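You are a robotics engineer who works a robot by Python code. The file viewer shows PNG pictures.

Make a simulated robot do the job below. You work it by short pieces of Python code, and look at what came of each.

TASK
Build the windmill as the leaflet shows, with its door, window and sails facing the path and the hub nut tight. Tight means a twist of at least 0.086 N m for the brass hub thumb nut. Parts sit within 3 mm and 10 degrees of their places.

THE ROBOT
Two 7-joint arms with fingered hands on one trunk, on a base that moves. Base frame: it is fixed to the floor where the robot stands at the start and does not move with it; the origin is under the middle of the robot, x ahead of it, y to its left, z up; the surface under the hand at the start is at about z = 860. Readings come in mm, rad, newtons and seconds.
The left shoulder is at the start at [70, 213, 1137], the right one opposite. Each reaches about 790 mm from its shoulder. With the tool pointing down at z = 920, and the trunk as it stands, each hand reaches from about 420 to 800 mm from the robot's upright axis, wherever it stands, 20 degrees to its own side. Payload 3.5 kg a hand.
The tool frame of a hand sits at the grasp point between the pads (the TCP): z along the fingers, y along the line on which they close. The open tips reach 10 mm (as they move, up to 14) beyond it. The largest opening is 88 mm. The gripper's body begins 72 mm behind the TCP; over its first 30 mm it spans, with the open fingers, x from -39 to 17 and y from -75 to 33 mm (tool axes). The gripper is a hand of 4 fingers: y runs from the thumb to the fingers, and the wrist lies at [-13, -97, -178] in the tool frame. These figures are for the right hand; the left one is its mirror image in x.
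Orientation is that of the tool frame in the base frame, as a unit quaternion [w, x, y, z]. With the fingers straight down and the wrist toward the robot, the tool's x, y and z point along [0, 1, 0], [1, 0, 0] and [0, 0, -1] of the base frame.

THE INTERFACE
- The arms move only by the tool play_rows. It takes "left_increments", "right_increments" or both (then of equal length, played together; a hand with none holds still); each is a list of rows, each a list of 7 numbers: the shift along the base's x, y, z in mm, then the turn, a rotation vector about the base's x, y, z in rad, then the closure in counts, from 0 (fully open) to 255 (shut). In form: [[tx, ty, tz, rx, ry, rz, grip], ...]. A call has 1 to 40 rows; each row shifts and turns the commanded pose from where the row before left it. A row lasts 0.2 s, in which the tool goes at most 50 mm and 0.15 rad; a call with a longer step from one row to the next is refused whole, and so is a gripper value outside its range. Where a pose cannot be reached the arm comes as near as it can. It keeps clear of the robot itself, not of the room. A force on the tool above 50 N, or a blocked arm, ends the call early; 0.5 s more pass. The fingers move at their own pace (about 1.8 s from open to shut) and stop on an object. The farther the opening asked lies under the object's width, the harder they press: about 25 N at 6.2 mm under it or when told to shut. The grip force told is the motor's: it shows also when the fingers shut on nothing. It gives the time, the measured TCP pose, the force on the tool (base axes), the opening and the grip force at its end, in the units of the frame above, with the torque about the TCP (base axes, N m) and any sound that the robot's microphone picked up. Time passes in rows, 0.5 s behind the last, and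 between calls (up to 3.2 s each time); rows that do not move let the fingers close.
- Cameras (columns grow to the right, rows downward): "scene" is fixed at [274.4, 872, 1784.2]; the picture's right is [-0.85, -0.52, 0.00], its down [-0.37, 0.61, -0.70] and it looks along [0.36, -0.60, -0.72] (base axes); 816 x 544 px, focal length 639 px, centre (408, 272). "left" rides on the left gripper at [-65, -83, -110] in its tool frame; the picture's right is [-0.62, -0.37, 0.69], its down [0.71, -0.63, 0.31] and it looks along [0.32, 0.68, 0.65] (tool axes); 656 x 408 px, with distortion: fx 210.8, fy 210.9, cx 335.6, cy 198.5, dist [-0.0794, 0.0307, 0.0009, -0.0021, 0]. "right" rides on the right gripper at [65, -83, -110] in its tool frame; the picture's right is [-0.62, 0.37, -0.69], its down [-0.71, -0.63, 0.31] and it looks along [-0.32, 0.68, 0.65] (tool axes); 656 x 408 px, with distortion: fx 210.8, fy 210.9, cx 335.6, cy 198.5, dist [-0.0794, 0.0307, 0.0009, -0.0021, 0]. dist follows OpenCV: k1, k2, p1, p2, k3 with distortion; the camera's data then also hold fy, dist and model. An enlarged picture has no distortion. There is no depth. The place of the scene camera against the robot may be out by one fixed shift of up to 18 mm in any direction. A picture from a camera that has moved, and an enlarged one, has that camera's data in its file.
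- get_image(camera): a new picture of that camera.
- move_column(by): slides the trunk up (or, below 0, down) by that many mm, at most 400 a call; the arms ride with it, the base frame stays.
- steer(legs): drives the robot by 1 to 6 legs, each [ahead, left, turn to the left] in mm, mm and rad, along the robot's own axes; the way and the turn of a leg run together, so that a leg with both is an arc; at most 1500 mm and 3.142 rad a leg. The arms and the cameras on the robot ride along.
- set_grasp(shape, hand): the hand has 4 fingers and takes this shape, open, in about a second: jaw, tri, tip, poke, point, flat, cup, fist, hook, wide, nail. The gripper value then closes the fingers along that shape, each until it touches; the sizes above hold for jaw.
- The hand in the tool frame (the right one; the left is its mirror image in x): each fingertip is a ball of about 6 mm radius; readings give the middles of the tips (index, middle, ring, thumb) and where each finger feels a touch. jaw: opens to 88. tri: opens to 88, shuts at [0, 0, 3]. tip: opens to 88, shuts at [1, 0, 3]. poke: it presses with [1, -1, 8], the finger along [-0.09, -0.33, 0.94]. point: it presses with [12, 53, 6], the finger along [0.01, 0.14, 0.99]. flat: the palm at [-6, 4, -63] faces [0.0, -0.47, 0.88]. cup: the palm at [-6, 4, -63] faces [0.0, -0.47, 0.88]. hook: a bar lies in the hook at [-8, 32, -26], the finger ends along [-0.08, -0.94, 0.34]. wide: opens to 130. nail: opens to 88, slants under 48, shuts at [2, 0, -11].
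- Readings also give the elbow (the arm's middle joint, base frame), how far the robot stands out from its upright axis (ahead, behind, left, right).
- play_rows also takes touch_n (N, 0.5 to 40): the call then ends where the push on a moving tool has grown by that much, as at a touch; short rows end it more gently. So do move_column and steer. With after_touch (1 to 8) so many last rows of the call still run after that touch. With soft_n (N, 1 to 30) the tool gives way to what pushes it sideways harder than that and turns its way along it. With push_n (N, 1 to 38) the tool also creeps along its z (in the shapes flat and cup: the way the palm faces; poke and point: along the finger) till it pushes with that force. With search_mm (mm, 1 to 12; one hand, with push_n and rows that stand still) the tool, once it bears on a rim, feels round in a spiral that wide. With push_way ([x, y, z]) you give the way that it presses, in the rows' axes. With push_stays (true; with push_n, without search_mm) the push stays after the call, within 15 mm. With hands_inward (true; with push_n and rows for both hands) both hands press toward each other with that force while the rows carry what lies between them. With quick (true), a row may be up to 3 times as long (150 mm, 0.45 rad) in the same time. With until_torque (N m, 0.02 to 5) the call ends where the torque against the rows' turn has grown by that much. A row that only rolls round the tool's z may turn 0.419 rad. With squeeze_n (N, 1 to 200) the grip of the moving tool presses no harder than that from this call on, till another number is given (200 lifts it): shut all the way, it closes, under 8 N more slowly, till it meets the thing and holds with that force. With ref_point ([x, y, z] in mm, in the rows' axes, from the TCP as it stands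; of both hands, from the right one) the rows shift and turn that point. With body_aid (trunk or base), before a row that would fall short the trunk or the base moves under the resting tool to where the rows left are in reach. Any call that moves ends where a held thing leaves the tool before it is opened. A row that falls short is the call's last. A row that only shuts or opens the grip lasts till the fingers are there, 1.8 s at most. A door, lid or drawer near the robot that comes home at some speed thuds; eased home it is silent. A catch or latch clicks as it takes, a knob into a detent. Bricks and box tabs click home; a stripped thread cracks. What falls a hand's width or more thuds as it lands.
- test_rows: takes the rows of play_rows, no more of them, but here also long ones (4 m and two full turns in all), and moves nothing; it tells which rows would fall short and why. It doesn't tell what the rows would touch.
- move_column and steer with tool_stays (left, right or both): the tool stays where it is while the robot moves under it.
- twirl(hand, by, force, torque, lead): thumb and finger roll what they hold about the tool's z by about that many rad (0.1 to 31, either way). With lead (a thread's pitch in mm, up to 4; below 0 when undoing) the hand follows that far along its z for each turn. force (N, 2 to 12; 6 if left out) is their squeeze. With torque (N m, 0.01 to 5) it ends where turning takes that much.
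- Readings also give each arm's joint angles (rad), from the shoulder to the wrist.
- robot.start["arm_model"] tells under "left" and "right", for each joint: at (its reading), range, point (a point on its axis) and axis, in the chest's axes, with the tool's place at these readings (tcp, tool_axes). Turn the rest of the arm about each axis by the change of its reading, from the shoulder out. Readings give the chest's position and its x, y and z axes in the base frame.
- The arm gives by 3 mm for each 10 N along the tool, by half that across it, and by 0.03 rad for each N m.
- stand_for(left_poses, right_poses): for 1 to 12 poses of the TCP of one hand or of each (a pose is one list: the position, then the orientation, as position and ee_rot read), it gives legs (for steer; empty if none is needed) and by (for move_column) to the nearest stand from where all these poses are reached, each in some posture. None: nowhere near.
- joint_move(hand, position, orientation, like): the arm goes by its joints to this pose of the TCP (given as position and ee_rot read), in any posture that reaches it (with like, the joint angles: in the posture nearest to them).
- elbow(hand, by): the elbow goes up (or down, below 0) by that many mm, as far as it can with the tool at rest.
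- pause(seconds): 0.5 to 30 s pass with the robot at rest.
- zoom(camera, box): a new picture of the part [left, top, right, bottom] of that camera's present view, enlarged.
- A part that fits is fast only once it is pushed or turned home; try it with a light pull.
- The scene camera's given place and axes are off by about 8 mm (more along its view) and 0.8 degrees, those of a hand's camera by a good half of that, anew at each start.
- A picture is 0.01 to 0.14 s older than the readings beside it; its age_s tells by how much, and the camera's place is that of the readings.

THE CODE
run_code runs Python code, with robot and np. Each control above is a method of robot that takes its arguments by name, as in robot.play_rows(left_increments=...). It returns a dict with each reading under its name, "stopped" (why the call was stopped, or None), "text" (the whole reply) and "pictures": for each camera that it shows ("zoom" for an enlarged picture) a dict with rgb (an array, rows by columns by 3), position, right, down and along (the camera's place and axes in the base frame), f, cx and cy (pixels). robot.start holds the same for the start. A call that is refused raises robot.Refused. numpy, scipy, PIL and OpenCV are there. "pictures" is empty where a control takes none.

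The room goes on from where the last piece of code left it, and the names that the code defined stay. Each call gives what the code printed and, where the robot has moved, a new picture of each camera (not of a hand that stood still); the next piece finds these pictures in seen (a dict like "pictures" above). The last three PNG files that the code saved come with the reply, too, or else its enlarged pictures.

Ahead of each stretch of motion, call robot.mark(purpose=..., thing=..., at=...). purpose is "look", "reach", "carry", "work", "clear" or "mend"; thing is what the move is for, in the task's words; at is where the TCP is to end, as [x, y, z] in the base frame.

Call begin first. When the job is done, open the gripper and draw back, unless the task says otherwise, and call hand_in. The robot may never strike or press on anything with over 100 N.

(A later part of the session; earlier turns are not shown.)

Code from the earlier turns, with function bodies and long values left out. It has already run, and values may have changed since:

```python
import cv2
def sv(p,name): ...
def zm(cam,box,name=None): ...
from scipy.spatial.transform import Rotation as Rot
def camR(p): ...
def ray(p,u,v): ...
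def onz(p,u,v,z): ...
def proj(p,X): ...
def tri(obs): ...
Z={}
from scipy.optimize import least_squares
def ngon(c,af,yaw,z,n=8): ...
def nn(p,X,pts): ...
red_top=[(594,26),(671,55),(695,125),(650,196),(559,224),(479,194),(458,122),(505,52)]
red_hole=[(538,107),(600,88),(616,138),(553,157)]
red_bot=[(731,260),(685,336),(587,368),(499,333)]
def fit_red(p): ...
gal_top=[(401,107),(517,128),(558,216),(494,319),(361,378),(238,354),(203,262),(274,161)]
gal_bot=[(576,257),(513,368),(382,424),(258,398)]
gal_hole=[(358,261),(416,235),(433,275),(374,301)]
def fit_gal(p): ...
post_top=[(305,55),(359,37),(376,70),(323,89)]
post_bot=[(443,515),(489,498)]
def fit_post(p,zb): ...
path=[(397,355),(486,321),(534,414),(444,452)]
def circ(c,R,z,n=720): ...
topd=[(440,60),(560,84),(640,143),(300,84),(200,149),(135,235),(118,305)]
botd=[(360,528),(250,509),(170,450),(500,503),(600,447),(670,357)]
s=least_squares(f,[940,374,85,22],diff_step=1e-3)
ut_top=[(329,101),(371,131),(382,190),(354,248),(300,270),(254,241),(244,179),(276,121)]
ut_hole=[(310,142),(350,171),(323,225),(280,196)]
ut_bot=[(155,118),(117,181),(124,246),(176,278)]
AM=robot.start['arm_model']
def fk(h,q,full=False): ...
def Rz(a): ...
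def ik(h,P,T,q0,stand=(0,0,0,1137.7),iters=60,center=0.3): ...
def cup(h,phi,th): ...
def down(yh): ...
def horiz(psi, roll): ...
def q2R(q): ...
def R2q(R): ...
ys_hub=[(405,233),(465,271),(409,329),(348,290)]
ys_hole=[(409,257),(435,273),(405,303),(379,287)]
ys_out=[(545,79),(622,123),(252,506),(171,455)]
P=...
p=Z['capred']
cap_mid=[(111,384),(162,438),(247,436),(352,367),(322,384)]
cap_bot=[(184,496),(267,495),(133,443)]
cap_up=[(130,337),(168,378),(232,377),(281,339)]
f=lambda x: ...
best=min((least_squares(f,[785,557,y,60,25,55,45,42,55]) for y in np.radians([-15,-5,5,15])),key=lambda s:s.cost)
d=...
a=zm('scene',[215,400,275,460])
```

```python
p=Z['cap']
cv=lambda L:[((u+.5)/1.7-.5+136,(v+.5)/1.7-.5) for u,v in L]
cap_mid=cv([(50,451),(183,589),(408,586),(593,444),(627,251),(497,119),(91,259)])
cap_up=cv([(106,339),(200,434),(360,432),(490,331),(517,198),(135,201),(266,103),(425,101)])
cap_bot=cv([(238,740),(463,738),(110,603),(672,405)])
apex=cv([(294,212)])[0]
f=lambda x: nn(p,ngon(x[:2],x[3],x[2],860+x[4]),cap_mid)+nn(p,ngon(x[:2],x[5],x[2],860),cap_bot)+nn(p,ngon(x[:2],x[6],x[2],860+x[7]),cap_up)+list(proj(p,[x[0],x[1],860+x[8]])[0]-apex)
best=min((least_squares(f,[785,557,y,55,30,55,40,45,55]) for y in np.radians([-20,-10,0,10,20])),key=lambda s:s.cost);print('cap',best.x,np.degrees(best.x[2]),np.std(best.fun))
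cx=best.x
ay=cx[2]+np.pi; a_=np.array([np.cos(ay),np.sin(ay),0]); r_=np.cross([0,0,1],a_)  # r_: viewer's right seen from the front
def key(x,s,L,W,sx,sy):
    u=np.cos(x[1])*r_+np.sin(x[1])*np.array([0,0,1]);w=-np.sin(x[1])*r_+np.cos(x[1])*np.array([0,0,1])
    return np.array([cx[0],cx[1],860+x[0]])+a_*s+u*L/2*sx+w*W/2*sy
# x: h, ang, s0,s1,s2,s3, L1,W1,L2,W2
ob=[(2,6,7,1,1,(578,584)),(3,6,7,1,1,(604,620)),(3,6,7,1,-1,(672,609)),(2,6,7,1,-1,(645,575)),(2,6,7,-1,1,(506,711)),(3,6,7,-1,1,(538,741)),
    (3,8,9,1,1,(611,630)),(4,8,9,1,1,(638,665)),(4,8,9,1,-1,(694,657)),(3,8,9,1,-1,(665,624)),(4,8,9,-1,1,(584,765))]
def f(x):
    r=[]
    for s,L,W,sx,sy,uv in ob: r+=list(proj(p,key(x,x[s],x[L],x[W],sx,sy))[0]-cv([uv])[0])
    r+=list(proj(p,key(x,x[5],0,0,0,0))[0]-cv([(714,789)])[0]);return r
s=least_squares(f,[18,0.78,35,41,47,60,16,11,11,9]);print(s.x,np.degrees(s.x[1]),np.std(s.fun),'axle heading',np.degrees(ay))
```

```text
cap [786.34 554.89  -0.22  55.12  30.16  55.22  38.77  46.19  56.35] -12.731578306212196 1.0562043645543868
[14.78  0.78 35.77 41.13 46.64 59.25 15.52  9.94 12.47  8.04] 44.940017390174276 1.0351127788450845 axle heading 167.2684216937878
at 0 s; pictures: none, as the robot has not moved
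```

```python
p=Z['capred']
m=(onz(p,458,122,925)+onz(p,479,194,925))/2-[731.6,467,925];print('door heading',np.degrees(np.arctan2(m[1],m[0])))
nT=np.array([np.cos(np.radians(-18.3)),np.sin(np.radians(-18.3))]);tT=np.array([-nT[1],nT[0]])
W=np.array([938,376.]);PSI=-29.3
fw=np.array([np.cos(np.radians(PSI)),np.sin(np.radians(PSI))])
qL0=robot.start['left_joint angles'];qR0=robot.start['right_joint angles']
seeds=[np.array(qL0),np.array(qR0),np.array([1.2,0.6,0.0,1.5,0,0,0]),np.array([0.6,0.5,-0.5,1.6,0,0,0]),np.array([1.8,1.0,0.5,1.5,0.5,-0.4,-0.7])]
def best_ik(h,P,T,stand,sd=None):
    b=None
    for s in (sd or seeds[:1]+seeds[2:4]):
        q,e,m,Wp=ik(h,P,T,s,stand,iters=40)
        sc=m if e<2 else -e/100
        if b is None or sc>b[0]: b=(sc,q,Wp)
    return b
opts={
 'redL-127':('left',[([731.6,467,908],cup('left',-127.4,45)),([*W,1125],cup('left',-29.3,45)),([*W,931],cup('left',-29.3,45))]),
 'redL-172':('left',[([731.6,467,908],cup('left',-172.4,45)),([*W,1125],cup('left',-74.3,45)),([*W,931],cup('left',-74.3,45))]),
 'galL-71':('left',[([1011.6,546,875],cup('left',-71.6,65)),([*W,1095],cup('left',-74.3,65)),([*W,963],cup('left',-74.3,65))]),
 'galL-116':('left',[([1011.6,546,875],cup('left',-116.6,65)),([*W,1095],cup('left',-119.3,65)),([*W,963],cup('left',-119.3,65))]),
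 'utR15':('right',[([*W,1150],down(15.7)),([*W,1020],down(15.7))]),
 'utR-29':('right',[([*W,1150],down(-29.3)),([*W,1020],down(-29.3))]),
 'capL-102':('left',[([786,555,878],down(-102.7)),([*W,1100],down(-119.3))]),
 'capL-57':('left',[([786,555,878],down(-57.7)),([*W,1100],down(-74.3))]),
 'ysR':('right',[([685,303,864],down(-5.5))]),
 'ysL':('left',[([685,303,864],down(-5.5))]),
}
for h in ('right','left'):
    for roll in (-135,-45,45,135): opts[f'hub{h[0]}{roll}']=(h,[([*(W-fw*40),1055],horiz(PSI,roll)),([*(W-fw*100),1055],horiz(PSI,roll))])
import time
t0=time.time()
for (n_,t_,hd) in [(120,600,-20),(120,680,-25),(60,600,-20)]:
    xy=nT*n_+tT*t_;st=(xy[0],xy[1],hd,1137.7);print('stand',np.round(st))
    print({k:[round(float(best_ik(h,P,T,st)[0]),2) for P,T in L] for k,(h,L) in opts.items()})
print(time.time()-t0)
```

```text
door heading 53.28153716712188
stand [ 302.  532.  -20. 1138.]
{'redL-127': [0.38, 0.08, 0.11], 'redL-172': [0.9, 0.59, 0.82], 'galL-71': [0.87, 0.49, 0.56], 'galL-116': [1.0, 0.77, 0.82], 'utR15': [0.09, 0.21], 'utR-29': [-1.03, -1.12], 'capL-102': [0.66, -0.43], 'capL-57': [0.35, 0.54], 'ysR': [0.3], 'ysL': [-0.03], 'hubr-135': [-3.27, -1.25], 'hubr-45': [-2.97, -2.86], 'hubr45': [0.31, 0.27], 'hubr135': [0.09, -5.04], 'hubl-135': [0.24, 0.0], 'hubl-45': [0.26, 0.12], 'hubl45': [0.16, -0.2], 'hubl135': [0.04, -0.83]}
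stand [ 327.  608.  -25. 1138.]
{'redL-127': [0.31, -0.63, -0.16], 'redL-172': [0.83, 0.57, 0.69], 'galL-71': [0.76, 0.39, 0.44], 'galL-116': [1.11, 0.71, 0.76], 'utR15': [0.17, 0.3], 'utR-29': [-0.66, 0.0], 'capL-102': [0.56, -0.36], 'capL-57': [0.28, 0.5], 'ysR': [0.32], 'ysL': [-0.79], 'hubr-135': [-0.18, -1.37], 'hubr-45': [-1.63, -1.74], 'hubr45': [0.34, 0.4], 'hubr135': [0.07, 0.17], 'hubl-135': [0.13, 0.0], 'hubl-45': [0.34, 0.19], 'hubl45': [0.09, -0.33], 'hubl135': [-0.1, -1.2]}
stand [ 245.  551.  -20. 1138.]
{'redL-127': [0.63, -0.65, 0.05], 'redL-172': [0.96, 0.68, 0.72], 'galL-71': [0.83, 0.36, 0.46], 'galL-116': [-0.05, 0.5, 0.6], 'utR15': [-0.6, -0.31], 'utR-29': [-0.93, -1.35], 'capL-102': [0.93, -1.09], 'capL-57': [0.6, -0.28], 'ysR': [0.54], 'ysL': [0.04], 'hubr-135': [-1.59, -3.38], 'hubr-45': [-3.52, -3.3], 'hubr45': [0.42, 0.34], 'hubr135': [0.05, 0.06], 'hubl-135': [0.28, 0.26], 'hubl-45': [0.41, 0.27], 'hubl45': [0.22, 0.17], 'hubl135': [0.24, 0.04]}
6.947210788726807
at 0 s; pictures: none, as the robot has not moved
```

```python
use=['redL-172','galL-116','utR15','capL-57','ysL','hubl-45','hubr45']
res=[]
t0=time.time()
for n_ in (110,150):
  for t_ in (500,560,620):
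    for hd in (-18,-30,-42):
      for cz in (1137.7,1230):
        xy=nT*n_+tT*t_;st=(xy[0],xy[1],hd,cz)
        sc={k:round(float(min(best_ik(opts[k][0],P,T,st,sd=[seeds[0],seeds[2]])[0] for P,T in opts[k][1])),2) for k in use}
        res.append((min(sc.values()),n_,t_,hd,cz,sc))
res.sort(key=lambda r:-r[0])
for r in res[:14]: print(r)
print(time.time()-t0)
```

```text
(0.06, 110, 560, -18, 1230, {'redL-172': 0.78, 'galL-116': 0.35, 'utR15': 0.06, 'capL-57': 0.58, 'ysL': 0.08, 'hubl-45': 0.44, 'hubr45': 0.44})
(0.02, 150, 560, -18, 1137.7, {'redL-172': 0.57, 'galL-116': 0.77, 'utR15': 0.1, 'capL-57': 0.29, 'ysL': 0.02, 'hubl-45': 0.14, 'hubr45': 0.32})
(0.01, 150, 560, -18, 1230, {'redL-172': 0.71, 'galL-116': 0.88, 'utR15': 0.22, 'capL-57': 0.43, 'ysL': 0.01, 'hubl-45': 0.28, 'hubr45': 0.46})
(0.0, 150, 620, -30, 1230, {'redL-172': 0.56, 'galL-116': 0.83, 'utR15': 0.03, 'capL-57': 0.26, 'ysL': 0.0, 'hubl-45': 0.15, 'hubr45': 0.41})
(-0.16, 110, 560, -18, 1137.7, {'redL-172': 0.64, 'galL-116': 0.75, 'utR15': -0.16, 'capL-57': 0.44, 'ysL': 0.08, 'hubl-45': 0.21, 'hubr45': 0.33})
(-0.28, 110, 620, -18, 1230, {'redL-172': 0.67, 'galL-116': 0.63, 'utR15': 0.28, 'capL-57': 0.47, 'ysL': -0.28, 'hubl-45': 0.46, 'hubr45': 0.59})
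(-0.35, 150, 500, -18, 1230, {'redL-172': 0.7, 'galL-116': 0.65, 'utR15': -0.35, 'capL-57': 0.52, 'ysL': 0.13, 'hubl-45': 0.3, 'hubr45': 0.26})
(-0.36, 110, 620, -18, 1137.7, {'redL-172': 0.61, 'galL-116': 0.62, 'utR15': 0.17, 'capL-57': 0.39, 'ysL': -0.36, 'hubl-45': 0.15, 'hubr45': 0.32})
(-0.48, 150, 620, -30, 1137.7, {'redL-172': 0.45, 'galL-116': 0.66, 'utR15': -0.48, 'capL-57': 0.1, 'ysL': 0.02, 'hubl-45': -0.23, 'hubr45': 0.24})
(-0.51, 150, 620, -18, 1230, {'redL-172': 0.65, 'galL-116': 0.76, 'utR15': 0.43, 'capL-57': 0.4, 'ysL': -0.51, 'hubl-45': 0.32, 'hubr45': 0.55})
(-0.53, 150, 620, -18, 1137.7, {'redL-172': 0.55, 'galL-116': 0.75, 'utR15': 0.31, 'capL-57': 0.25, 'ysL': -0.53, 'hubl-45': 0.02, 'hubr45': 0.32})
(-0.87, 110, 500, -18, 1137.7, {'redL-172': 0.67, 'galL-116': 0.46, 'utR15': -0.87, 'capL-57': 0.52, 'ysL': 0.22, 'hubl-45': 0.31, 'hubr45': 0.19})
(-0.95, 110, 620, -30, 1137.7, {'redL-172': 0.51, 'galL-116': 0.72, 'utR15': -0.95, 'capL-57': 0.25, 'ysL': 0.08, 'hubl-45': -0.26, 'hubr45': 0.26})
(-0.96, 150, 500, -18, 1137.7, {'redL-172': 0.59, 'galL-116': 0.76, 'utR15': -0.96, 'capL-57': 0.37, 'ysL': 0.16, 'hubl-45': 0.24, 'hubr45': 0.19})
22.96184492111206
at 0 s; pictures: none, as the robot has not moved
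```

```python
xy=nT*135+tT*590;stB=(xy[0],xy[1],-20,1200);print(stB)
for phi in (4.4,49.4,94.4):
  for th in (45,60,75,90):
    a=best_ik('right',[583,-208,925],cup('right',phi,th),(0,0,0,1137.7),sd=[seeds[1],seeds[2]])
    b=[best_ik('right',[*W,z],cup('right',phi+56.3,th),stB,sd=[seeds[1],seeds[2]]) for z in (1150,1020)]
    print(phi,th,round(a[0],2),[round(x[0],2) for x in b],a[1],a[2][3],a[2][5])
def cur(h,r=None):
    r=r or LAST; return np.array(r[h+'_position'],float),q2R(r[h+'_ee_rot'])
LAST=robot.start
def mkrows(P0,R0,way,g0=0,step=40,rstep=0.13):
    # way: list of (P,R,grip[,n])
    rows=[];P0=np.array(P0,float)
    for w in way:
        P,R,g=np.array(w[0],float),w[1],w[2]
        rv=Rot.from_matrix(R@R0.T).as_rotvec();d=P-P0
        n=w[3] if len(w)>3 else max(1,int(np.ceil(max(np.linalg.norm(d)/step,np.linalg.norm(rv)/rstep))))
        for i in range(n): rows.append([*map(float,d/n),*map(float,rv/n),int(round(g))])
        P0,R0=P,R
    return rows
for phi,th in ((4.4,45),(49.4,60),(49.4,90)):
    rows=mkrows(*cur('right'),[([583,-208,1020],cup('right',phi,th),0),([583,-208,925],cup('right',phi,th),0)])
    r=robot.test_rows(right_increments=rows);print(phi,th,r['text'])
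```

```text
(np.float64(313.42798850242593), np.float64(517.7720502531236), -20, 1200)
4.4 45 0.32 [np.float64(0.6), np.float64(0.6)] [ 2.12 -0.07  0.49  1.77  1.15  0.27  1.9 ] [ 329.74 -180.12 1270.94] [ 441.35 -121.81 1041.9 ]
4.4 60 0.35 [np.float64(0.41), np.float64(0.45)] [ 2.16 -0.05  0.49  1.63  1.1  -0.02  1.58] [ 325.47 -184.26 1279.98] [ 476.07 -119.15 1072.76]
4.4 75 0.28 [np.float64(0.13), np.float64(0.22)] [ 2.13 -0.12  0.42  1.4   1.08 -0.35  1.28] [ 327.6  -166.8  1271.09] [ 517.57 -115.96 1093.55]
4.4 90 0.13 [np.float64(-1.28), np.float64(-0.92)] [ 2.02 -0.27  0.18  1.08  1.07 -0.78  0.98] [ 333.59 -129.31 1236.14] [ 563.02 -112.46 1102.86]
49.4 45 0.53 [np.float64(0.37), np.float64(0.37)] [1.96 0.9  0.85 1.98 0.44 0.69 0.19] [ 259.76 -431.26 1196.93] [ 421.84 -247.26 1041.83]
49.4 60 0.62 [np.float64(0.33), np.float64(0.38)] [2.09 0.67 0.8  1.89 0.78 0.52 0.41] [ 289.5  -379.91 1241.9 ] [ 444.52 -220.82 1072.72]
49.4 75 0.66 [np.float64(0.26), np.float64(0.34)] [2.26 0.26 0.47 1.78 0.73 0.18 0.59] [ 305.21 -276.95 1302.69] [ 471.62 -189.21 1093.53]
49.4 90 0.5 [np.float64(0.17), np.float64(0.26)] [ 2.19  0.13  0.55  1.57  0.96 -0.04  0.44] [ 321.41 -237.09 1288.27] [ 501.29 -154.58 1102.86]
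94.4 45 0.96 [np.float64(-1.32), np.float64(-1.37)] [ 1.85  0.97  0.88  1.55  0.12 -0.31 -0.55] [ 249.72 -444.87 1171.87] [ 496.77 -349.71 1041.8 ]
94.4 60 0.88 [np.float64(-1.08), np.float64(-1.03)] [ 1.97  0.9   0.86  1.63  0.35 -0.14 -0.63] [ 258.22 -432.07 1198.91] [ 494.1  -314.99 1072.68]
94.4 75 0.83 [np.float64(-0.72), np.float64(-0.57)] [ 2.06  0.78  0.83  1.68  0.54  0.03 -0.64] [ 273.66 -407.25 1226.15] [ 490.9  -273.49 1093.49]
94.4 90 0.77 [np.float64(-0.27), np.float64(-0.1)] [ 2.13  0.61  0.77  1.71  0.69  0.15 -0.58] [ 293.09 -365.69 1255.04] [ 487.41 -228.03 1102.82]
4.4 45 every row is in reach
right fingertips at the last pose, as now bent (base frame): [[589.0, -257.0, 928.0], [580.0, -259.0, 917.0], [568.0, -260.0, 909.0], [578.0, -159.0, 925.0]]
49.4 60 every row is in reach
right fingertips at the last pose, as now bent (base frame): [[621.0, -236.0, 926.0], [615.0, -246.0, 918.0], [606.0, -256.0, 913.0], [543.0, -175.0, 924.0]]
49.4 90 every row is in reach
right fingertips at the last pose, as now bent (base frame): [[621.0, -237.0, 923.0], [613.0, -248.0, 922.0], [604.0, -259.0, 925.0], [543.0, -176.0, 924.0]]
at 0 s; pictures: scene
```

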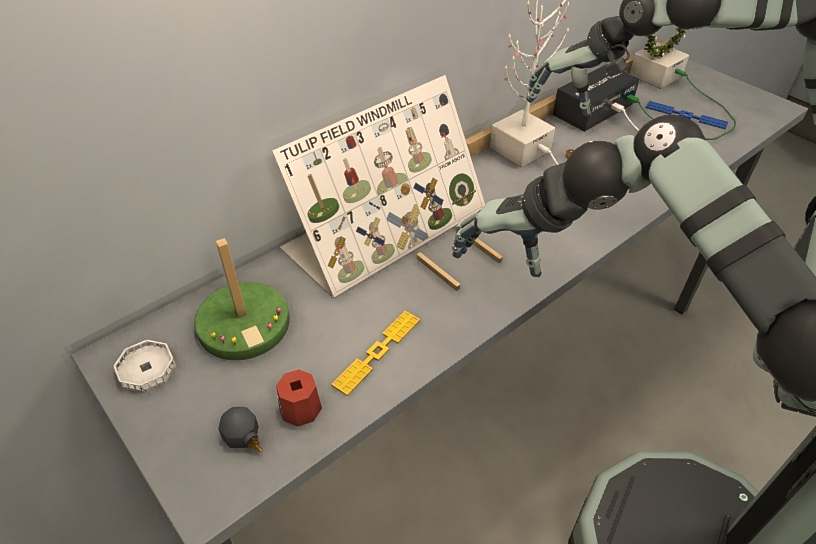

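```python
SZ={'scene':(816,544),'left':(656,408),'right':(656,408)}
CAL={c:np.zeros(6) for c in SZ}
def corr(p,cal=None):
    c=CAL[p['cam']] if cal is None else cal
    R=camR(p);o=np.array(p['position'],float)+R@c[:3];R=R@Rot.from_rotvec(c[3:]).as_matrix()
    q=dict(p);q['position']=o;q['right'],q['down'],q['along']=R.T;return q
VIEW=[0]
def grab(cam):
    p=robot.get_image(camera=cam)['pictures'][cam];p=dict(p);p['cam']=cam;p['view']=VIEW[0];return p
def look(cam,X,mag=6,key=None,fn=None,full=None):
    p=full or grab(cam);u,v=proj(corr(p),X)[0];w,h=SZ[cam];bw,bh=w/mag,h/mag
    l=min(max(u-bw/2,0),w-bw);t=min(max(v-bh/2,0),h-bh)
    z=dict(zm(cam,[l,t,l+bw,t+bh]));z['cam']=cam;z['view']=VIEW[0]
    if key: Z[key]=z
    if fn: sv(z,fn)
    return z
for k,c in dict(post='scene',gal='scene',capred='scene',base='scene',ys='scene',bs='scene',cap='scene',ut='right',nut='right').items():
    Z[k]=dict(Z[k]);Z[k]['cam']=c;Z[k]['view']=0
t0=time.time()
look('right',[685,300,866],4,'R0ys');look('left',[685,300,866],5,'L0ys')
look('right',[640,30,866],4,'R0bar');look('left',[660,30,866],4,'L0bar');look('scene',[660,30,866],6,'S0bar')
look('left',[750,490,900],6,'L0red');look('left',[938,376,960],5,'L0post')
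look('right',[833,233,860],6,'R0lf1');look('left',[833,233,860],6,'L0lf1');look('scene',[833,233,860],6,'S0lf1')
look('right',[683,-137,860],6,'R0lf2');look('scene',[683,-137,860],6,'S0lf2')
look('scene',[554,-98,1205],6,'S0rh');look('scene',[481,292,1198],5,'S0lh')
print(time.time()-t0)
def sheet(keys,fn,cols=2):
    ims=[np.asarray(Z[k]['rgb'] if isinstance(k,str) else k) for k in keys];H=max(i.shape[0] for i in ims);Wd=max(i.shape[1] for i in ims)
    rows=(len(ims)+cols-1)//cols;o=np.zeros((H*rows,Wd*cols,3),np.uint8)
    for n,i in enumerate(ims): o[n//cols*H:n//cols*H+i.shape[0],n%cols*Wd:n%cols*Wd+i.shape[1]]=i
    sv(o,fn)
sv(Z['R0ys'],'z1.png');sv(Z['L0ys'],'z2.png');sv(Z['L0red'],'z3.png')
```

```text
19.675959587097168
at 0 s; pictures: z1.png, z2.png, z3.png
```

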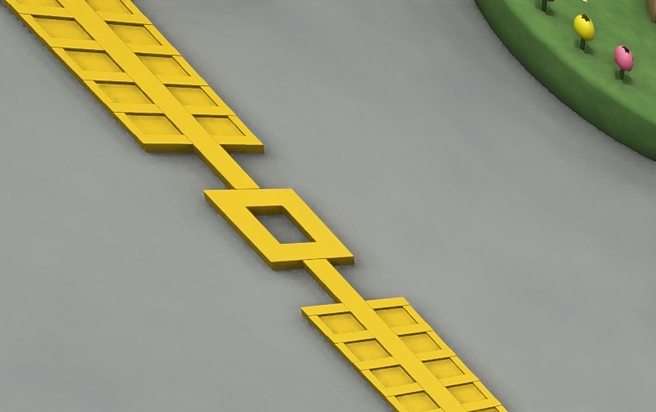

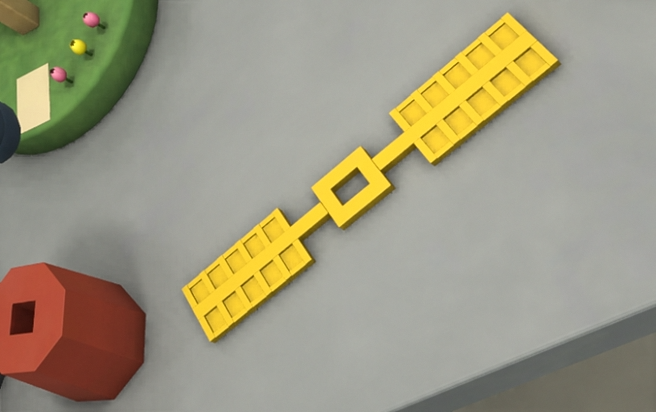

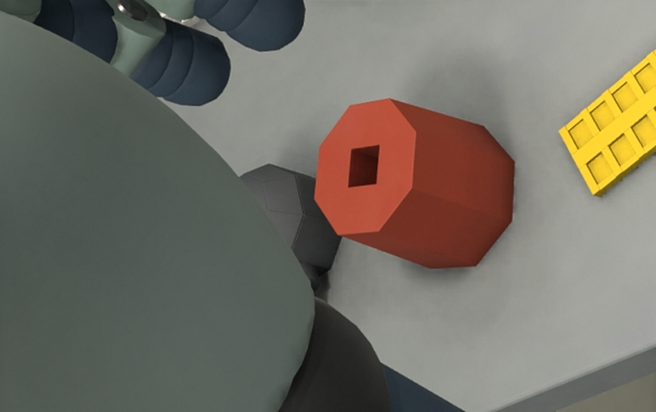

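```python
sv(Z['R0bar'],'z1.png');sv(Z['L0bar'],'z2.png');sv(Z['S0bar'],'z3.png')
```

```text
at 0 s; pictures: z1.png, z2.png, z3.png
```

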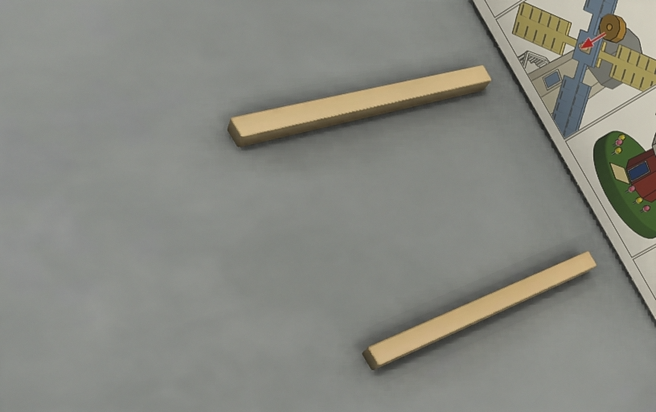

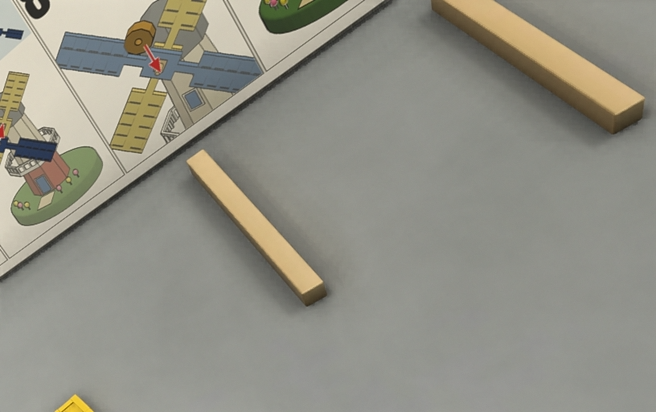

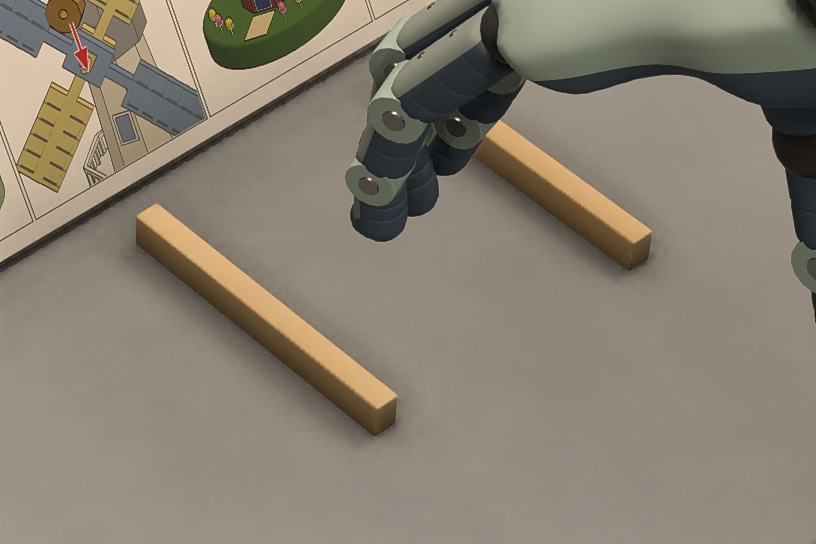

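```python
sv(Z['L0post'],'z1.png')
def ov(p,X,col=(255,0,0),r=3,im=None,line=False,closed=True):
    im=np.ascontiguousarray(np.array(p['rgb'] if im is None else im,np.uint8))
    q=proj(corr(p),X)
    if line: cv2.polylines(im,[np.round(q*16).astype(np.int32)],closed,col,1,cv2.LINE_AA,4)
    else:
        for u,v in q: cv2.circle(im,(int(round(u*16)),int(round(v*16))),int(r*16),col,1,cv2.LINE_AA,4)
    return im
def tips(h,r=None):
    r=r or LAST;P,R=cur(h,r);return P+np.array(r[h+'_fingertips'])@R.T
sv(ov(Z['S0rh'],tips('right'),r=18),'z2.png');sv(ov(Z['S0lh'],tips('left'),r=22),'z3.png')
```

```text
at 0 s; pictures: z1.png, z2.png, z3.png
```

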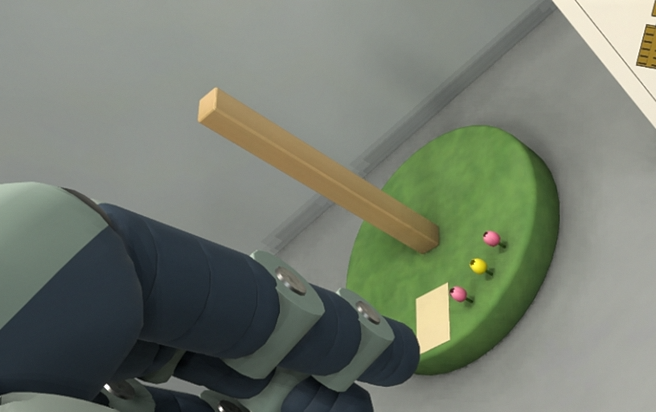

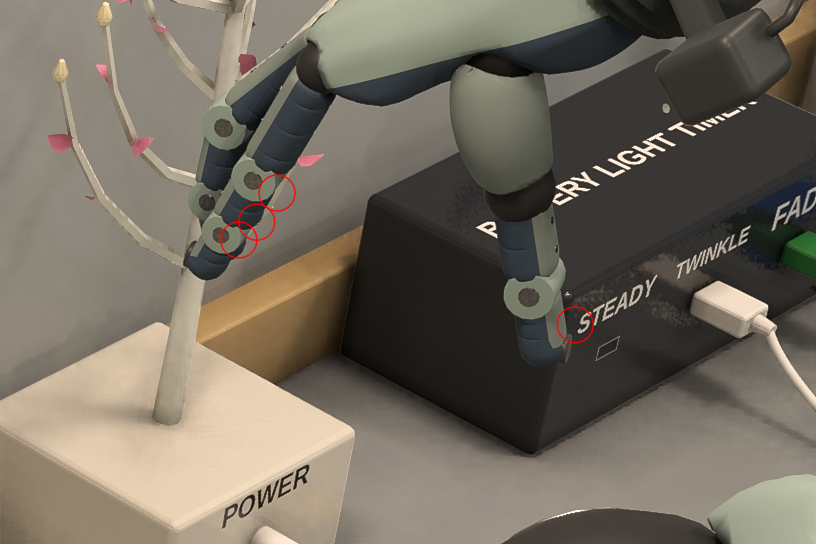

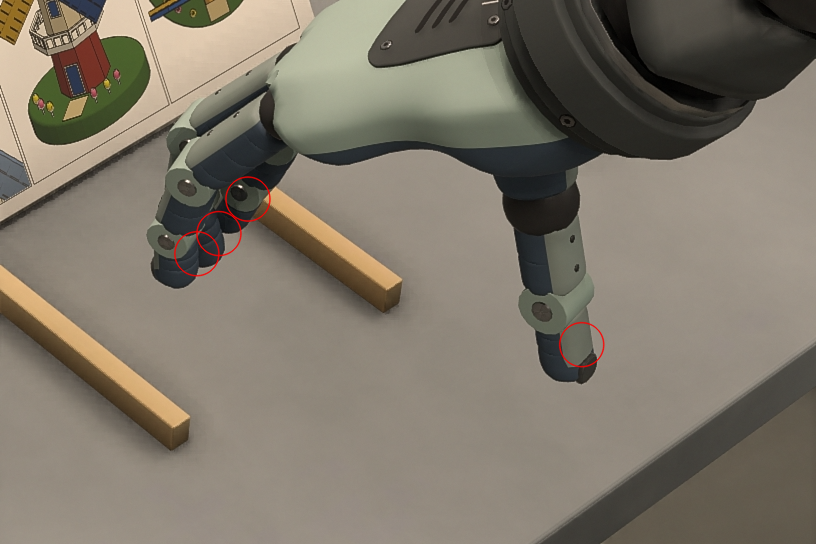

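```python
PAR={};PRI={}
def par(n,v,s=None):
    PAR[n]=np.atleast_1d(np.array(v,float))
    if s is not None: PRI[n]=(PAR[n].copy(),np.broadcast_to(np.array(s,float),PAR[n].shape).copy())
par('scene',np.zeros(6),[10,10,12,.01,.01,.01]);par('left',np.zeros(6),[3,3,4,.006,.006,.006]);par('right',np.zeros(6),[3,3,4,.006,.006,.006])
par('zt',860,5)
def rect(a,b,z): return np.array([[a/2,b/2,z],[-a/2,b/2,z],[-a/2,-b/2,z],[a/2,-b/2,z]])
O=np.zeros(2)
par('d_red',[59,66,65,17],3);par('d_ut',[44.5,53.5,85,17],3);par('d_gal',[92,21,7,17],3);par('d_post',[15,180,23.5],[1,8,3])
par('d_ys',[31.7,27.7,16.7,11.8,208,35.3,6,5,66],[1,1,1,1,3,1,1,1,5]);par('d_bs',[31.7,27.7,9.6,13,208,35.3,6,5,66],[1,1,1,2,3,1,1,1,5])
par('d_cap',[55.1,30.2,38.8,46.2,56.3],1.5);par('d_key',[15,35.8,41.1,46.6,59.3,15.5,10,12.5,8],1.5);par('d_path',[38,80,28],3)
def tower(d): return np.r_[ngon(O,d[0],0,d[2]),ngon(O,d[1],0,0),ngon(O,d[3],0,d[2],4)]
def sail(d): return np.r_[rect(d[0],d[1],d[6]),rect(d[2],d[3],d[6]),rect(d[4],d[5],d[7]),rect(d[8],d[5],d[7]),rect(d[0],d[1],0)]
def capm(P):
    d=P['d_cap'];k=P['d_key'];c=np.sqrt(.5);u=np.array([0,c,c]);w=np.array([0,-c,c])
    K=lambda s,L,Wd:np.array([np.array([s,0,k[0]])+u*L/2*a+w*Wd/2*b for a,b in((1,1),(-1,1),(-1,-1),(1,-1))])
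    return np.r_[ngon(O,d[0],0,d[1]),ngon(O,d[0],0,0),ngon(O,d[2],0,d[3]),[[0,0,d[4]]],[[k[4],0,k[0]]],K(k[1],k[5],k[6]),K(k[2],k[5],k[6]),K(k[2],k[7],k[8]),K(k[3],k[7],k[8])]
def postm(P):
    d=P['d_post'];e=P['d_path']
    return np.r_[ngon(O,d[0],0,d[1]+d[2],4),ngon(O,d[0],0,d[2],4),rect(e[1]-e[0],e[2],d[2])+[(e[0]+e[1])/2,0,0]]
SHAPE=dict(red=lambda P:tower(P['d_red']),ut=lambda P:tower(P['d_ut']),ys=lambda P:sail(P['d_ys']),bs=lambda P:sail(P['d_bs']),cap=capm,post=postm,
  gal=lambda P:np.r_[ngon(O,P['d_gal'][0],0,P['d_gal'][1]),ngon(O,P['d_gal'][0],0,0),ngon(O,P['d_gal'][3],0,P['d_gal'][2],4)],
  bar=lambda P:np.r_[rect(P['d_bar'][0],P['d_bar'][1],P['d_bar'][2]),rect(P['d_bar'][0],P['d_bar'][1],0)])
par('d_bar',[110,10,12],4)
INST={}
def inst(n,shape,kind,v,s=None): INST[n]=(shape,kind);par(n,v,s)
def pose(n,P=None,pic=None):
    P=P or PAR;shape,kind=INST[n];v=P[n]
    if kind=='table': return np.array([v[0],v[1],P['zt'][0]]),Rz(v[2])
    if kind=='free': return v[:3],Rot.from_rotvec(v[3:]).as_matrix()
    Pt,Rt=(pic['tcp'][kind] if pic is not None else cur(kind))
    return Pt+Rt@v[:3],Rt@Rot.from_rotvec(v[3:]).as_matrix()
def pts(n,P=None,pic=None):
    P=P or PAR
    if INST[n][0]=='pt': return P[n][None]
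    t,R=pose(n,P,pic);return SHAPE[INST[n][0]](P)@R.T+t
inst('red','red','table',[731.6,467,52.6]);inst('ut','ut','table',[583,-208,94.4]);inst('gal','gal','table',[1011.6,546,-26.6]);inst('post','post','table',[938,376,150.7])
inst('ys','ys','table',[685.4,303.1,84.5]);inst('bs','bs','table',[416.6,-775,1.5]);inst('cap','cap','table',[786.3,554.9,167.3])
inst('bar1','bar','table',[689,75,-18]);inst('bar2','bar','table',[650,-42,-18])
OBS=[]
def fastproj(p,X,cal):
    R=p.setdefault('_R',camR(p));o=p['position']+R@cal[:3];R=R@Rot.from_rotvec(cal[3:]).as_matrix();c=(X-o)@R
    return np.c_[p['f']*c[:,0]/c[:,2]+p['cx'],p['f']*c[:,1]/c[:,2]+p['cy']]
def click(key,n,uv,idx=None,sub=None,sig=1.0):
    p=Z[key];uv=np.array(uv,float);q=fastproj(p,pts(n,None,p),PAR[p['cam']])
    if idx is None:
        sub=np.arange(len(q)) if sub is None else np.array(sub);qq=q[sub];b=None
        for t in uv[:3]:
            for m in qq:
                off=t-m
                for _ in range(2):
                    D=np.linalg.norm(uv[:,None]-off-qq[None],axis=2);off=(uv-qq[D.argmin(1)]).mean(0)
                c=(D.min(1)**2).mean()+0.003*off@off
                if b is None or c<b[0]: b=(c,sub[D.argmin(1)])
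        idx=b[1]
    OBS[:]=[o for o in OBS if not(o[0]==key and o[1]==n)]
    OBS.append((key,n,np.array(idx),uv,sig));return list(map(int,idx))
def solve(free=None,verbose=True,obs=None):
    obs=OBS if obs is None else obs
    used={o[1] for o in obs}
    names=[n for n in (free or PAR) if n not in INST or n in used]
    if free: obs=[o for o in obs if o[1] in free or Z[o[0]]['cam'] in free]
    def un(x):
        P=dict(PAR);i=0
        for n in names: P[n]=x[i:i+len(PAR[n])];i+=len(PAR[n])
        return P
    def res(P,o):
        p=Z[o[0]];return (fastproj(p,pts(o[1],P,p)[o[2]],P[p['cam']])-o[3])
    def f(x):
        P=un(x);return np.concatenate([res(P,o).ravel()/o[4] for o in obs]+[(P[n]-PRI[n][0])/PRI[n][1] for n in names if n in PRI])
    s=least_squares(f,np.concatenate([PAR[n] for n in names]),loss='soft_l1',f_scale=2.0,x_scale='jac',max_nfev=25)
    PAR.update(un(s.x));C=np.linalg.pinv(s.jac.T@s.jac);sd=un(np.sqrt(np.diag(C)))
    for c in CAL: CAL[c]=PAR[c]
    if verbose:
        print({f'{o[0]}:{o[1]}':round(float(np.sqrt((res(PAR,o)**2).mean())),1) for o in obs})
        for n in names:
            if n in CAL: print(n,PAR[n][:3],np.degrees(PAR[n][3:]),'+-',sd[n][:3],np.degrees(sd[n][3:]))
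            elif verbose==True or n in verbose: print(n,PAR[n],'+-',sd[n])
    return sd
for k in Z: Z[k]['tcp']={h:cur(h) for h in('left','right')}
print(click('capred','red',red_top+red_hole+red_bot))
click('gal','gal',gal_top+gal_bot+gal_hole);click('post','post',post_top+post_bot,sub=range(8),sig=1.5);click('base','post',path,sub=range(8,12))
click('ut','ut',ut_top+ut_hole+ut_bot)
print(click('ys','ys',ys_hub+ys_hole+ys_out+[(431,194),(510,240),(299,323),(382,374)],sub=range(16)))
print(click('cap','cap',cap_mid+cap_up+cap_bot+[apex]+cv([(714,789)]),sub=range(26)))
print(click('R0ys','ys',[(204,190),(291,189),(354,256),(271,261),(246,206),(283,206),(316,242),(280,243),(142,144),(263,145),(301,307),(404,297)],sub=range(16)))
print(click('L0ys','ys',[(361,146),(392,184),(341,227),(312,188),(356,168),(369,183),(343,204),(331,189),(507,12),(559,60),(212,340),(181,289),(390,114),(432,162),(278,208),(312,257)],sub=range(16)))
print(click('L0red','red',[(389,98),(416,131),(413,189),(380,231),(337,235),(314,199),(319,147),(350,105),(351,149),(379,145),(376,183),(348,187),(484,125),(515,162),(512,221),(476,266),(430,267)]))
print(click('L0post','post',[(217,88),(199,100),(198,122),(216,108),(448,283),(416,299),(450,340)],sig=1.5))
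print(click('R0bar','bar1',[(232,118),(241,137),(483,65),(492,82)],sub=range(4),sig=1.5));click('R0bar','bar2',[(368,347),(379,365),(588,251),(597,265)],sub=range(4),sig=1.5)
click('L0bar','bar1',[(187,161),(203,149),(324,282),(303,295)],sub=range(4),sig=1.5);click('L0bar','bar2',[(645,97),(616,115)],sub=range(4),sig=1.5)
click('S0bar','bar1',[(137,216),(157,204),(397,396),(377,409),(375,435),(396,422)],sig=1.5);click('S0bar','bar2',[(652,231),(632,244),(630,270),(649,257)],sig=1.5)
for i,(k,h,j,uv) in enumerate([('S0rh','right',0,(207,260)),('S0rh','right',3,(541,346)),('S0lh','left',2,(176,266)),('S0lh','left',3,(562,360))]):
    inst(f'tip{i}','pt','pt',tips(h)[j],0.8);click(k,f'tip{i}',[uv],idx=[0],sig=2)
sd=solve()
```

```text
[5, 4, 3, 2, 1, 0, 7, 6, 19, 18, 17, 16, 11, 10, 9, 8]
[2, 1, 0, 3, 6, 5, 4, 7, 10, 9, 8, 11, 14, 13, 15, 12]
[5, 6, 7, 0, 1, 2, 4, 21, 22, 23, 16, 17, 20, 19, 18, 14, 15, 13, 9, 24, 25]
[0, 3, 2, 1, 4, 7, 6, 5, 12, 15, 13, 14]
[2, 1, 0, 3, 6, 5, 4, 7, 10, 9, 8, 11, 14, 13, 15, 12]
[5, 4, 3, 2, 1, 0, 7, 6, 19, 18, 17, 16, 13, 12, 11, 10, 9]
[1, 2, 3, 0, 9, 10, 8]
[1, 2, 0, 3]
{'capred:red': 0.7, 'gal:gal': 1.3, 'post:post': 0.6, 'base:post': 0.5, 'ut:ut': 0.9, 'ys:ys': 0.7, 'cap:cap': 0.7, 'R0ys:ys': 0.5, 'L0ys:ys': 0.8, 'L0red:red': 0.6, 'L0post:post': 0.7, 'R0bar:bar1': 0.8, 'R0bar:bar2': 0.4, 'L0bar:bar1': 0.6, 'L0bar:bar2': 0.6, 'S0bar:bar1': 0.4, 'S0bar:bar2': 0.6, 'S0rh:tip0': 0.3, 'S0rh:tip1': 0.4, 'S0lh:tip2': 0.7, 'S0lh:tip3': 0.2}
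scene [-2.25  3.24  5.12] [0.53 0.55 0.18] +- [1.9  1.61 3.32] [0.1 0.1 0.1]
left [-4.71  3.74  4.84] [ 0.07 -0.03 -0.06] +- [2.26 1.81 1.09] [0.15 0.14 0.11]
right [-2.95  4.9   2.53] [ 0.37 -0.23 -0.29] +- [1.61 2.12 2.42] [0.15 0.21 0.12]
zt [860.48] +- [2.6]
d_red [58.97 65.99 64.41 17.09] +- [0.28 0.39 0.38 0.19]
d_ut [44.27 53.25 84.34 17.3 ] +- [0.39 0.55 0.65 0.26]
d_gal [91.54 21.32  7.17 17.08] +- [0.42 0.39 0.41 0.23]
d_post [ 15.07 178.62  28.2 ] +- [0.28 0.91 0.7 ]
d_ys [ 31.78  27.6   16.54  11.7  210.12  35.93   4.82   4.3   72.76] +- [0.26 0.25 0.24 0.23 0.85 0.24 0.36 0.37 0.37]
d_bs [ 31.7  27.7   9.6  13.  208.   35.3   6.    5.   66. ] +- [1. 1. 1. 2. 3. 1. 1. 1. 5.]
d_cap [55.01 29.88 38.75 45.76 55.8 ] +- [0.24 0.25 0.19 0.3  0.43]
d_key [14.31 35.8  41.1  46.6  59.02 15.5  10.   12.5   8.  ] +- [0.75 1.5  1.5  1.5  0.49 1.5  1.5  1.5  1.5 ]
d_path [39.47 80.99 27.94] +- [0.5  0.56 0.31]
d_bar [119.55   9.49  12.38] +- [0.64 0.26 0.44]
red [730.53 454.64  52.37] +- [1.63 1.99 0.18]
ut [ 580.59 -206.79   94.84] +- [1.36 3.32 0.28]
gal [1009.97  531.03  -26.88] +- [2.65 2.35 0.17]
post [933.59 363.88 150.32] +- [2.22 2.14 0.24]
ys [684.06 289.32  84.26] +- [1.41 2.   0.14]
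cap [785.34 542.09 166.95] +- [1.88 2.11 0.16]
bar1 [688.32  59.21 -18.65] +- [1.39 2.37 0.22]
bar2 [650.12 -54.72 -18.49] +- [1.35 2.69 0.38]
tip0 [ 603.49  -92.76 1203.19] +- [0.66 0.75 0.68]
tip1 [ 504.2   -97.84 1203.82] +- [0.64 0.76 0.67]
tip2 [ 531.7   314.82 1198.92] +- [0.65 0.74 0.74]
tip3 [ 431.52  292.48 1197.27] +- [0.64 0.71 0.72]
at 0 s; pictures: none, as the robot has not moved
```

```python
def upd(r,show=True,hs=('left','right')):
    global LAST
    LAST=r;VIEW[0]+=1
    if show:
        print('t',r.get('time'),'stopped:',r['stopped'])
        for h in hs: print(h,np.array(r[h+'_position']),'F',r[h+'_contact_force'],'T',r[h+'_wrist_torque'],'w',r[h+'_gripper_width'],'g',r[h+'_grip_force'],'q',np.array(r[h+'_joint angles']))
    return r
_look=look
def look(cam,X,mag=6,key=None,fn=None,full=None):
    z=_look(cam,X,mag,key,fn,full);z['tcp']={h:cur(h) for h in('left','right')};return z
def smooth(P0,R0,way,g,vmax=42,wmax=0.135,ease=True):
    # flowing path through way=[(P,R),...]; g: grip or (g0,g1)
    from scipy.interpolate import PchipInterpolator
    Ps=[np.array(P0,float)]+[np.array(w[0],float) for w in way];Rs=[R0]+[w[1] for w in way]
    L=[max(np.linalg.norm(Ps[i+1]-Ps[i])/vmax,np.linalg.norm(Rot.from_matrix(Rs[i+1]@Rs[i].T).as_rotvec())/wmax,0.3) for i in range(len(way))]
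    s=np.r_[0,np.cumsum(L)];fP=PchipInterpolator(s,np.array(Ps))
    def at(t):
        i=min(np.searchsorted(s,t,side='right')-1,len(way)-1);a=(t-s[i])/L[i]
        return fP(t),Rot.from_rotvec(a*Rot.from_matrix(Rs[i+1]@Rs[i].T).as_rotvec()).as_matrix()@Rs[i]
    n=int(np.ceil(s[-1]))+(1 if ease else 0)
    while True:
        w=np.ones(n)
        if ease and n>2: w[0]=w[-1]=0.55
        ts=np.r_[0,np.cumsum(w)]/w.sum()*s[-1];A=[at(min(t,s[-1])) for t in ts]
        rows=[]
        for i in range(n):
            gg=g if np.isscalar(g) else g[0]+(g[1]-g[0])*(i+1)/n
            rows.append([*map(float,A[i+1][0]-A[i][0]),*map(float,Rot.from_matrix(A[i+1][1]@A[i][1].T).as_rotvec()),int(round(gg))])
        a=np.array(rows)
        if np.linalg.norm(a[:,:3],axis=1).max()<49 and np.linalg.norm(a[:,3:6],axis=1).max()<0.148: return rows
        n+=1
def perr(h,P,R):
    p,r=cur(h);print('  err',h,np.array(P)-p,np.degrees(Rot.from_matrix(R@r.T).as_rotvec()))
Rg=cup('right',PAR['ut'][2]-45,65);Pg=np.r_[PAR['ut'][:2],PAR['zt'][0]+66]
Ppre=Pg-Rg[:,2]*55
robot.mark(purpose='reach',thing='upper tower',at=list(map(float,Pg)))
r=upd(robot.set_grasp(shape='tri',hand='right'),hs=['right']);print(r['right_fingertips'])
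rows=smooth(*cur('right'),[(Ppre,Rg)],0);print(len(rows),robot.test_rows(right_increments=rows)['text'])
r=upd(robot.play_rows(right_increments=rows));perr('right',Ppre,Rg);print(r['text'])
look('right',[*PAR['ut'][:2],905],2.5,'R1ut','z1.png')
```

```text
t 0.9 stopped: None
right [ 554.   -97.7 1205.7] F [-0.3, -0.6, 0.4] T [0.03, -0.03, 0.02] w 86.2 g 0.1 q [ 2.67  0.18  0.87  1.39  1.04 -0.54 -0.38]
[[6.8, 49.7, 2.0], [-7.1, 50.5, 3.0], [-20.9, -5.9, -42.0], [-0.2, -50.3, 1.4]]
8 every row is in reach
right fingertips at the last pose, as now bent (base frame): [[606.0, -252.0, 977.0], [598.0, -262.0, 970.0], [535.0, -250.0, 1005.0], [526.0, -193.0, 975.0]]
t 3.5 stopped: None
left [ 480.6  292.1 1198.5] F [-0.7, -1.0, 0.6] T [-0.01, -0.02, 0.02] w 87.4 g 0.1 q [ 2.89  0.77  0.81  1.72  1.24 -0.42 -0.73]
right [ 563.  -224.   975.5] F [0.2, 0.1, 0.1] T [-0.02, -0.02, 0.02] w 86.2 g 0.0 q [2.33 0.65 0.72 1.99 0.9  0.35 0.48]
  err right [ 2.6  -0.56  0.83] [0.21 0.05 0.21]
time: 3.5
left_position: [480.6, 292.1, 1198.5]
left_ee_rot: [0.0, 0.708, 0.707, 0.0]
left_contact_force: [-0.7, -1.0, 0.6]
left_wrist_torque: [-0.01, -0.02, 0.02]
left_gripper_width: 87.4
left_grip_force: 0.1
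left_shape: jaw
left_fingertips: [[-5.3, 49.3, 1.8], [9.5, 50.2, 3.1], [22.6, 50.1, -0.2], [-0.4, -49.9, 0.9]]
left_joint angles: [2.889, 0.771, 0.805, 1.724, 1.241, -0.419, -0.728]
left_elbow: [145.4, 403.3, 1352.4]
right_position: [563.0, -224.0, 975.5]
right_ee_rot: [-0.089, 0.886, 0.41, 0.196]
right_contact_force: [0.2, 0.1, 0.1]
right_wrist_torque: [-0.02, -0.02, 0.02]
right_gripper_width: 86.2
right_grip_force: 0.0
right_shape: tri
right_fingertips: [[6.8, 49.7, 2.0], [-7.1, 50.5, 3.0], [-20.9, -5.5, -45.8], [-0.2, -50.3, 1.4]]
right_joint angles: [2.33, 0.649, 0.721, 1.988, 0.901, 0.354, 0.476]
right_elbow: [266.8, -375.5, 1291.6]
right joints allow a turn about the tool's z of: [3.316, -4.538]
trunk travel left (down, up): [-700.0, 140.0]
robot x, y, heading: [-0.7, 2.6, 0.002]
stands out: [616.0, 265.0, 482.0, 451.0]
chest position: [3.5, 0.9, 1135.6]
chest axes: [[1.0, 0.0, -0.0029], [0.0, 1.0, -0.0002], [0.0029, 0.0002, 1.0]]
at 3 s; pictures: scene, right, z1.png
```

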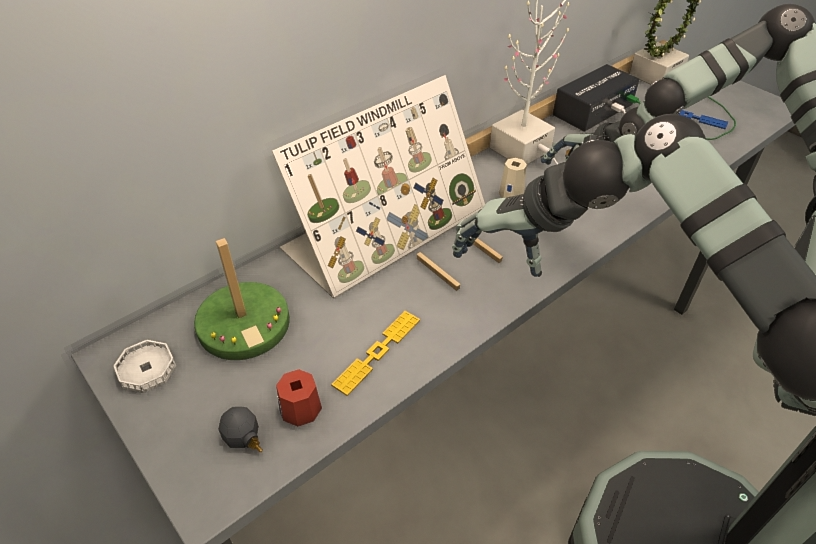

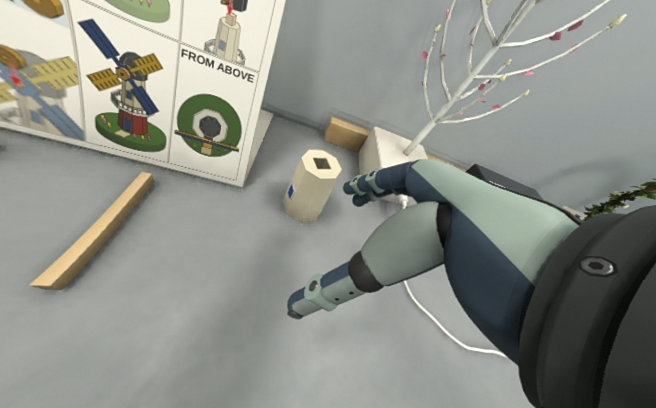

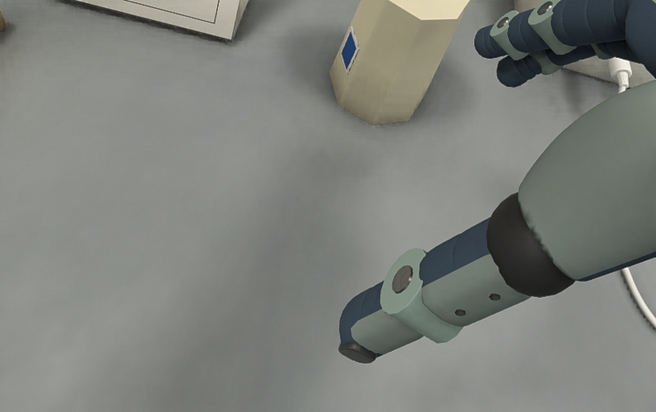

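```python
sc=seen['scene'];sc=dict(sc);sc['cam']='scene';X=onz(corr(sc),513,190,860.5);print(X, proj(corr(sc),[580.6,-206.8,860]))
X[2]=903
look('right',X,4,'R1ut','z1.png');look('scene',X,6,'S1ut','z2.png')
a=np.array(robot.start['pictures']['scene']['rgb']).astype(int);b=np.array(seen['scene']['rgb']).astype(int)
sv(np.clip(np.abs(a-b)*3,0,255),'z3.png')
```

```text
[ 670.8  -269.41  860.5 ] [[538.62 218.21]]
at 3 s; pictures: z1.png, z2.png, z3.png
```

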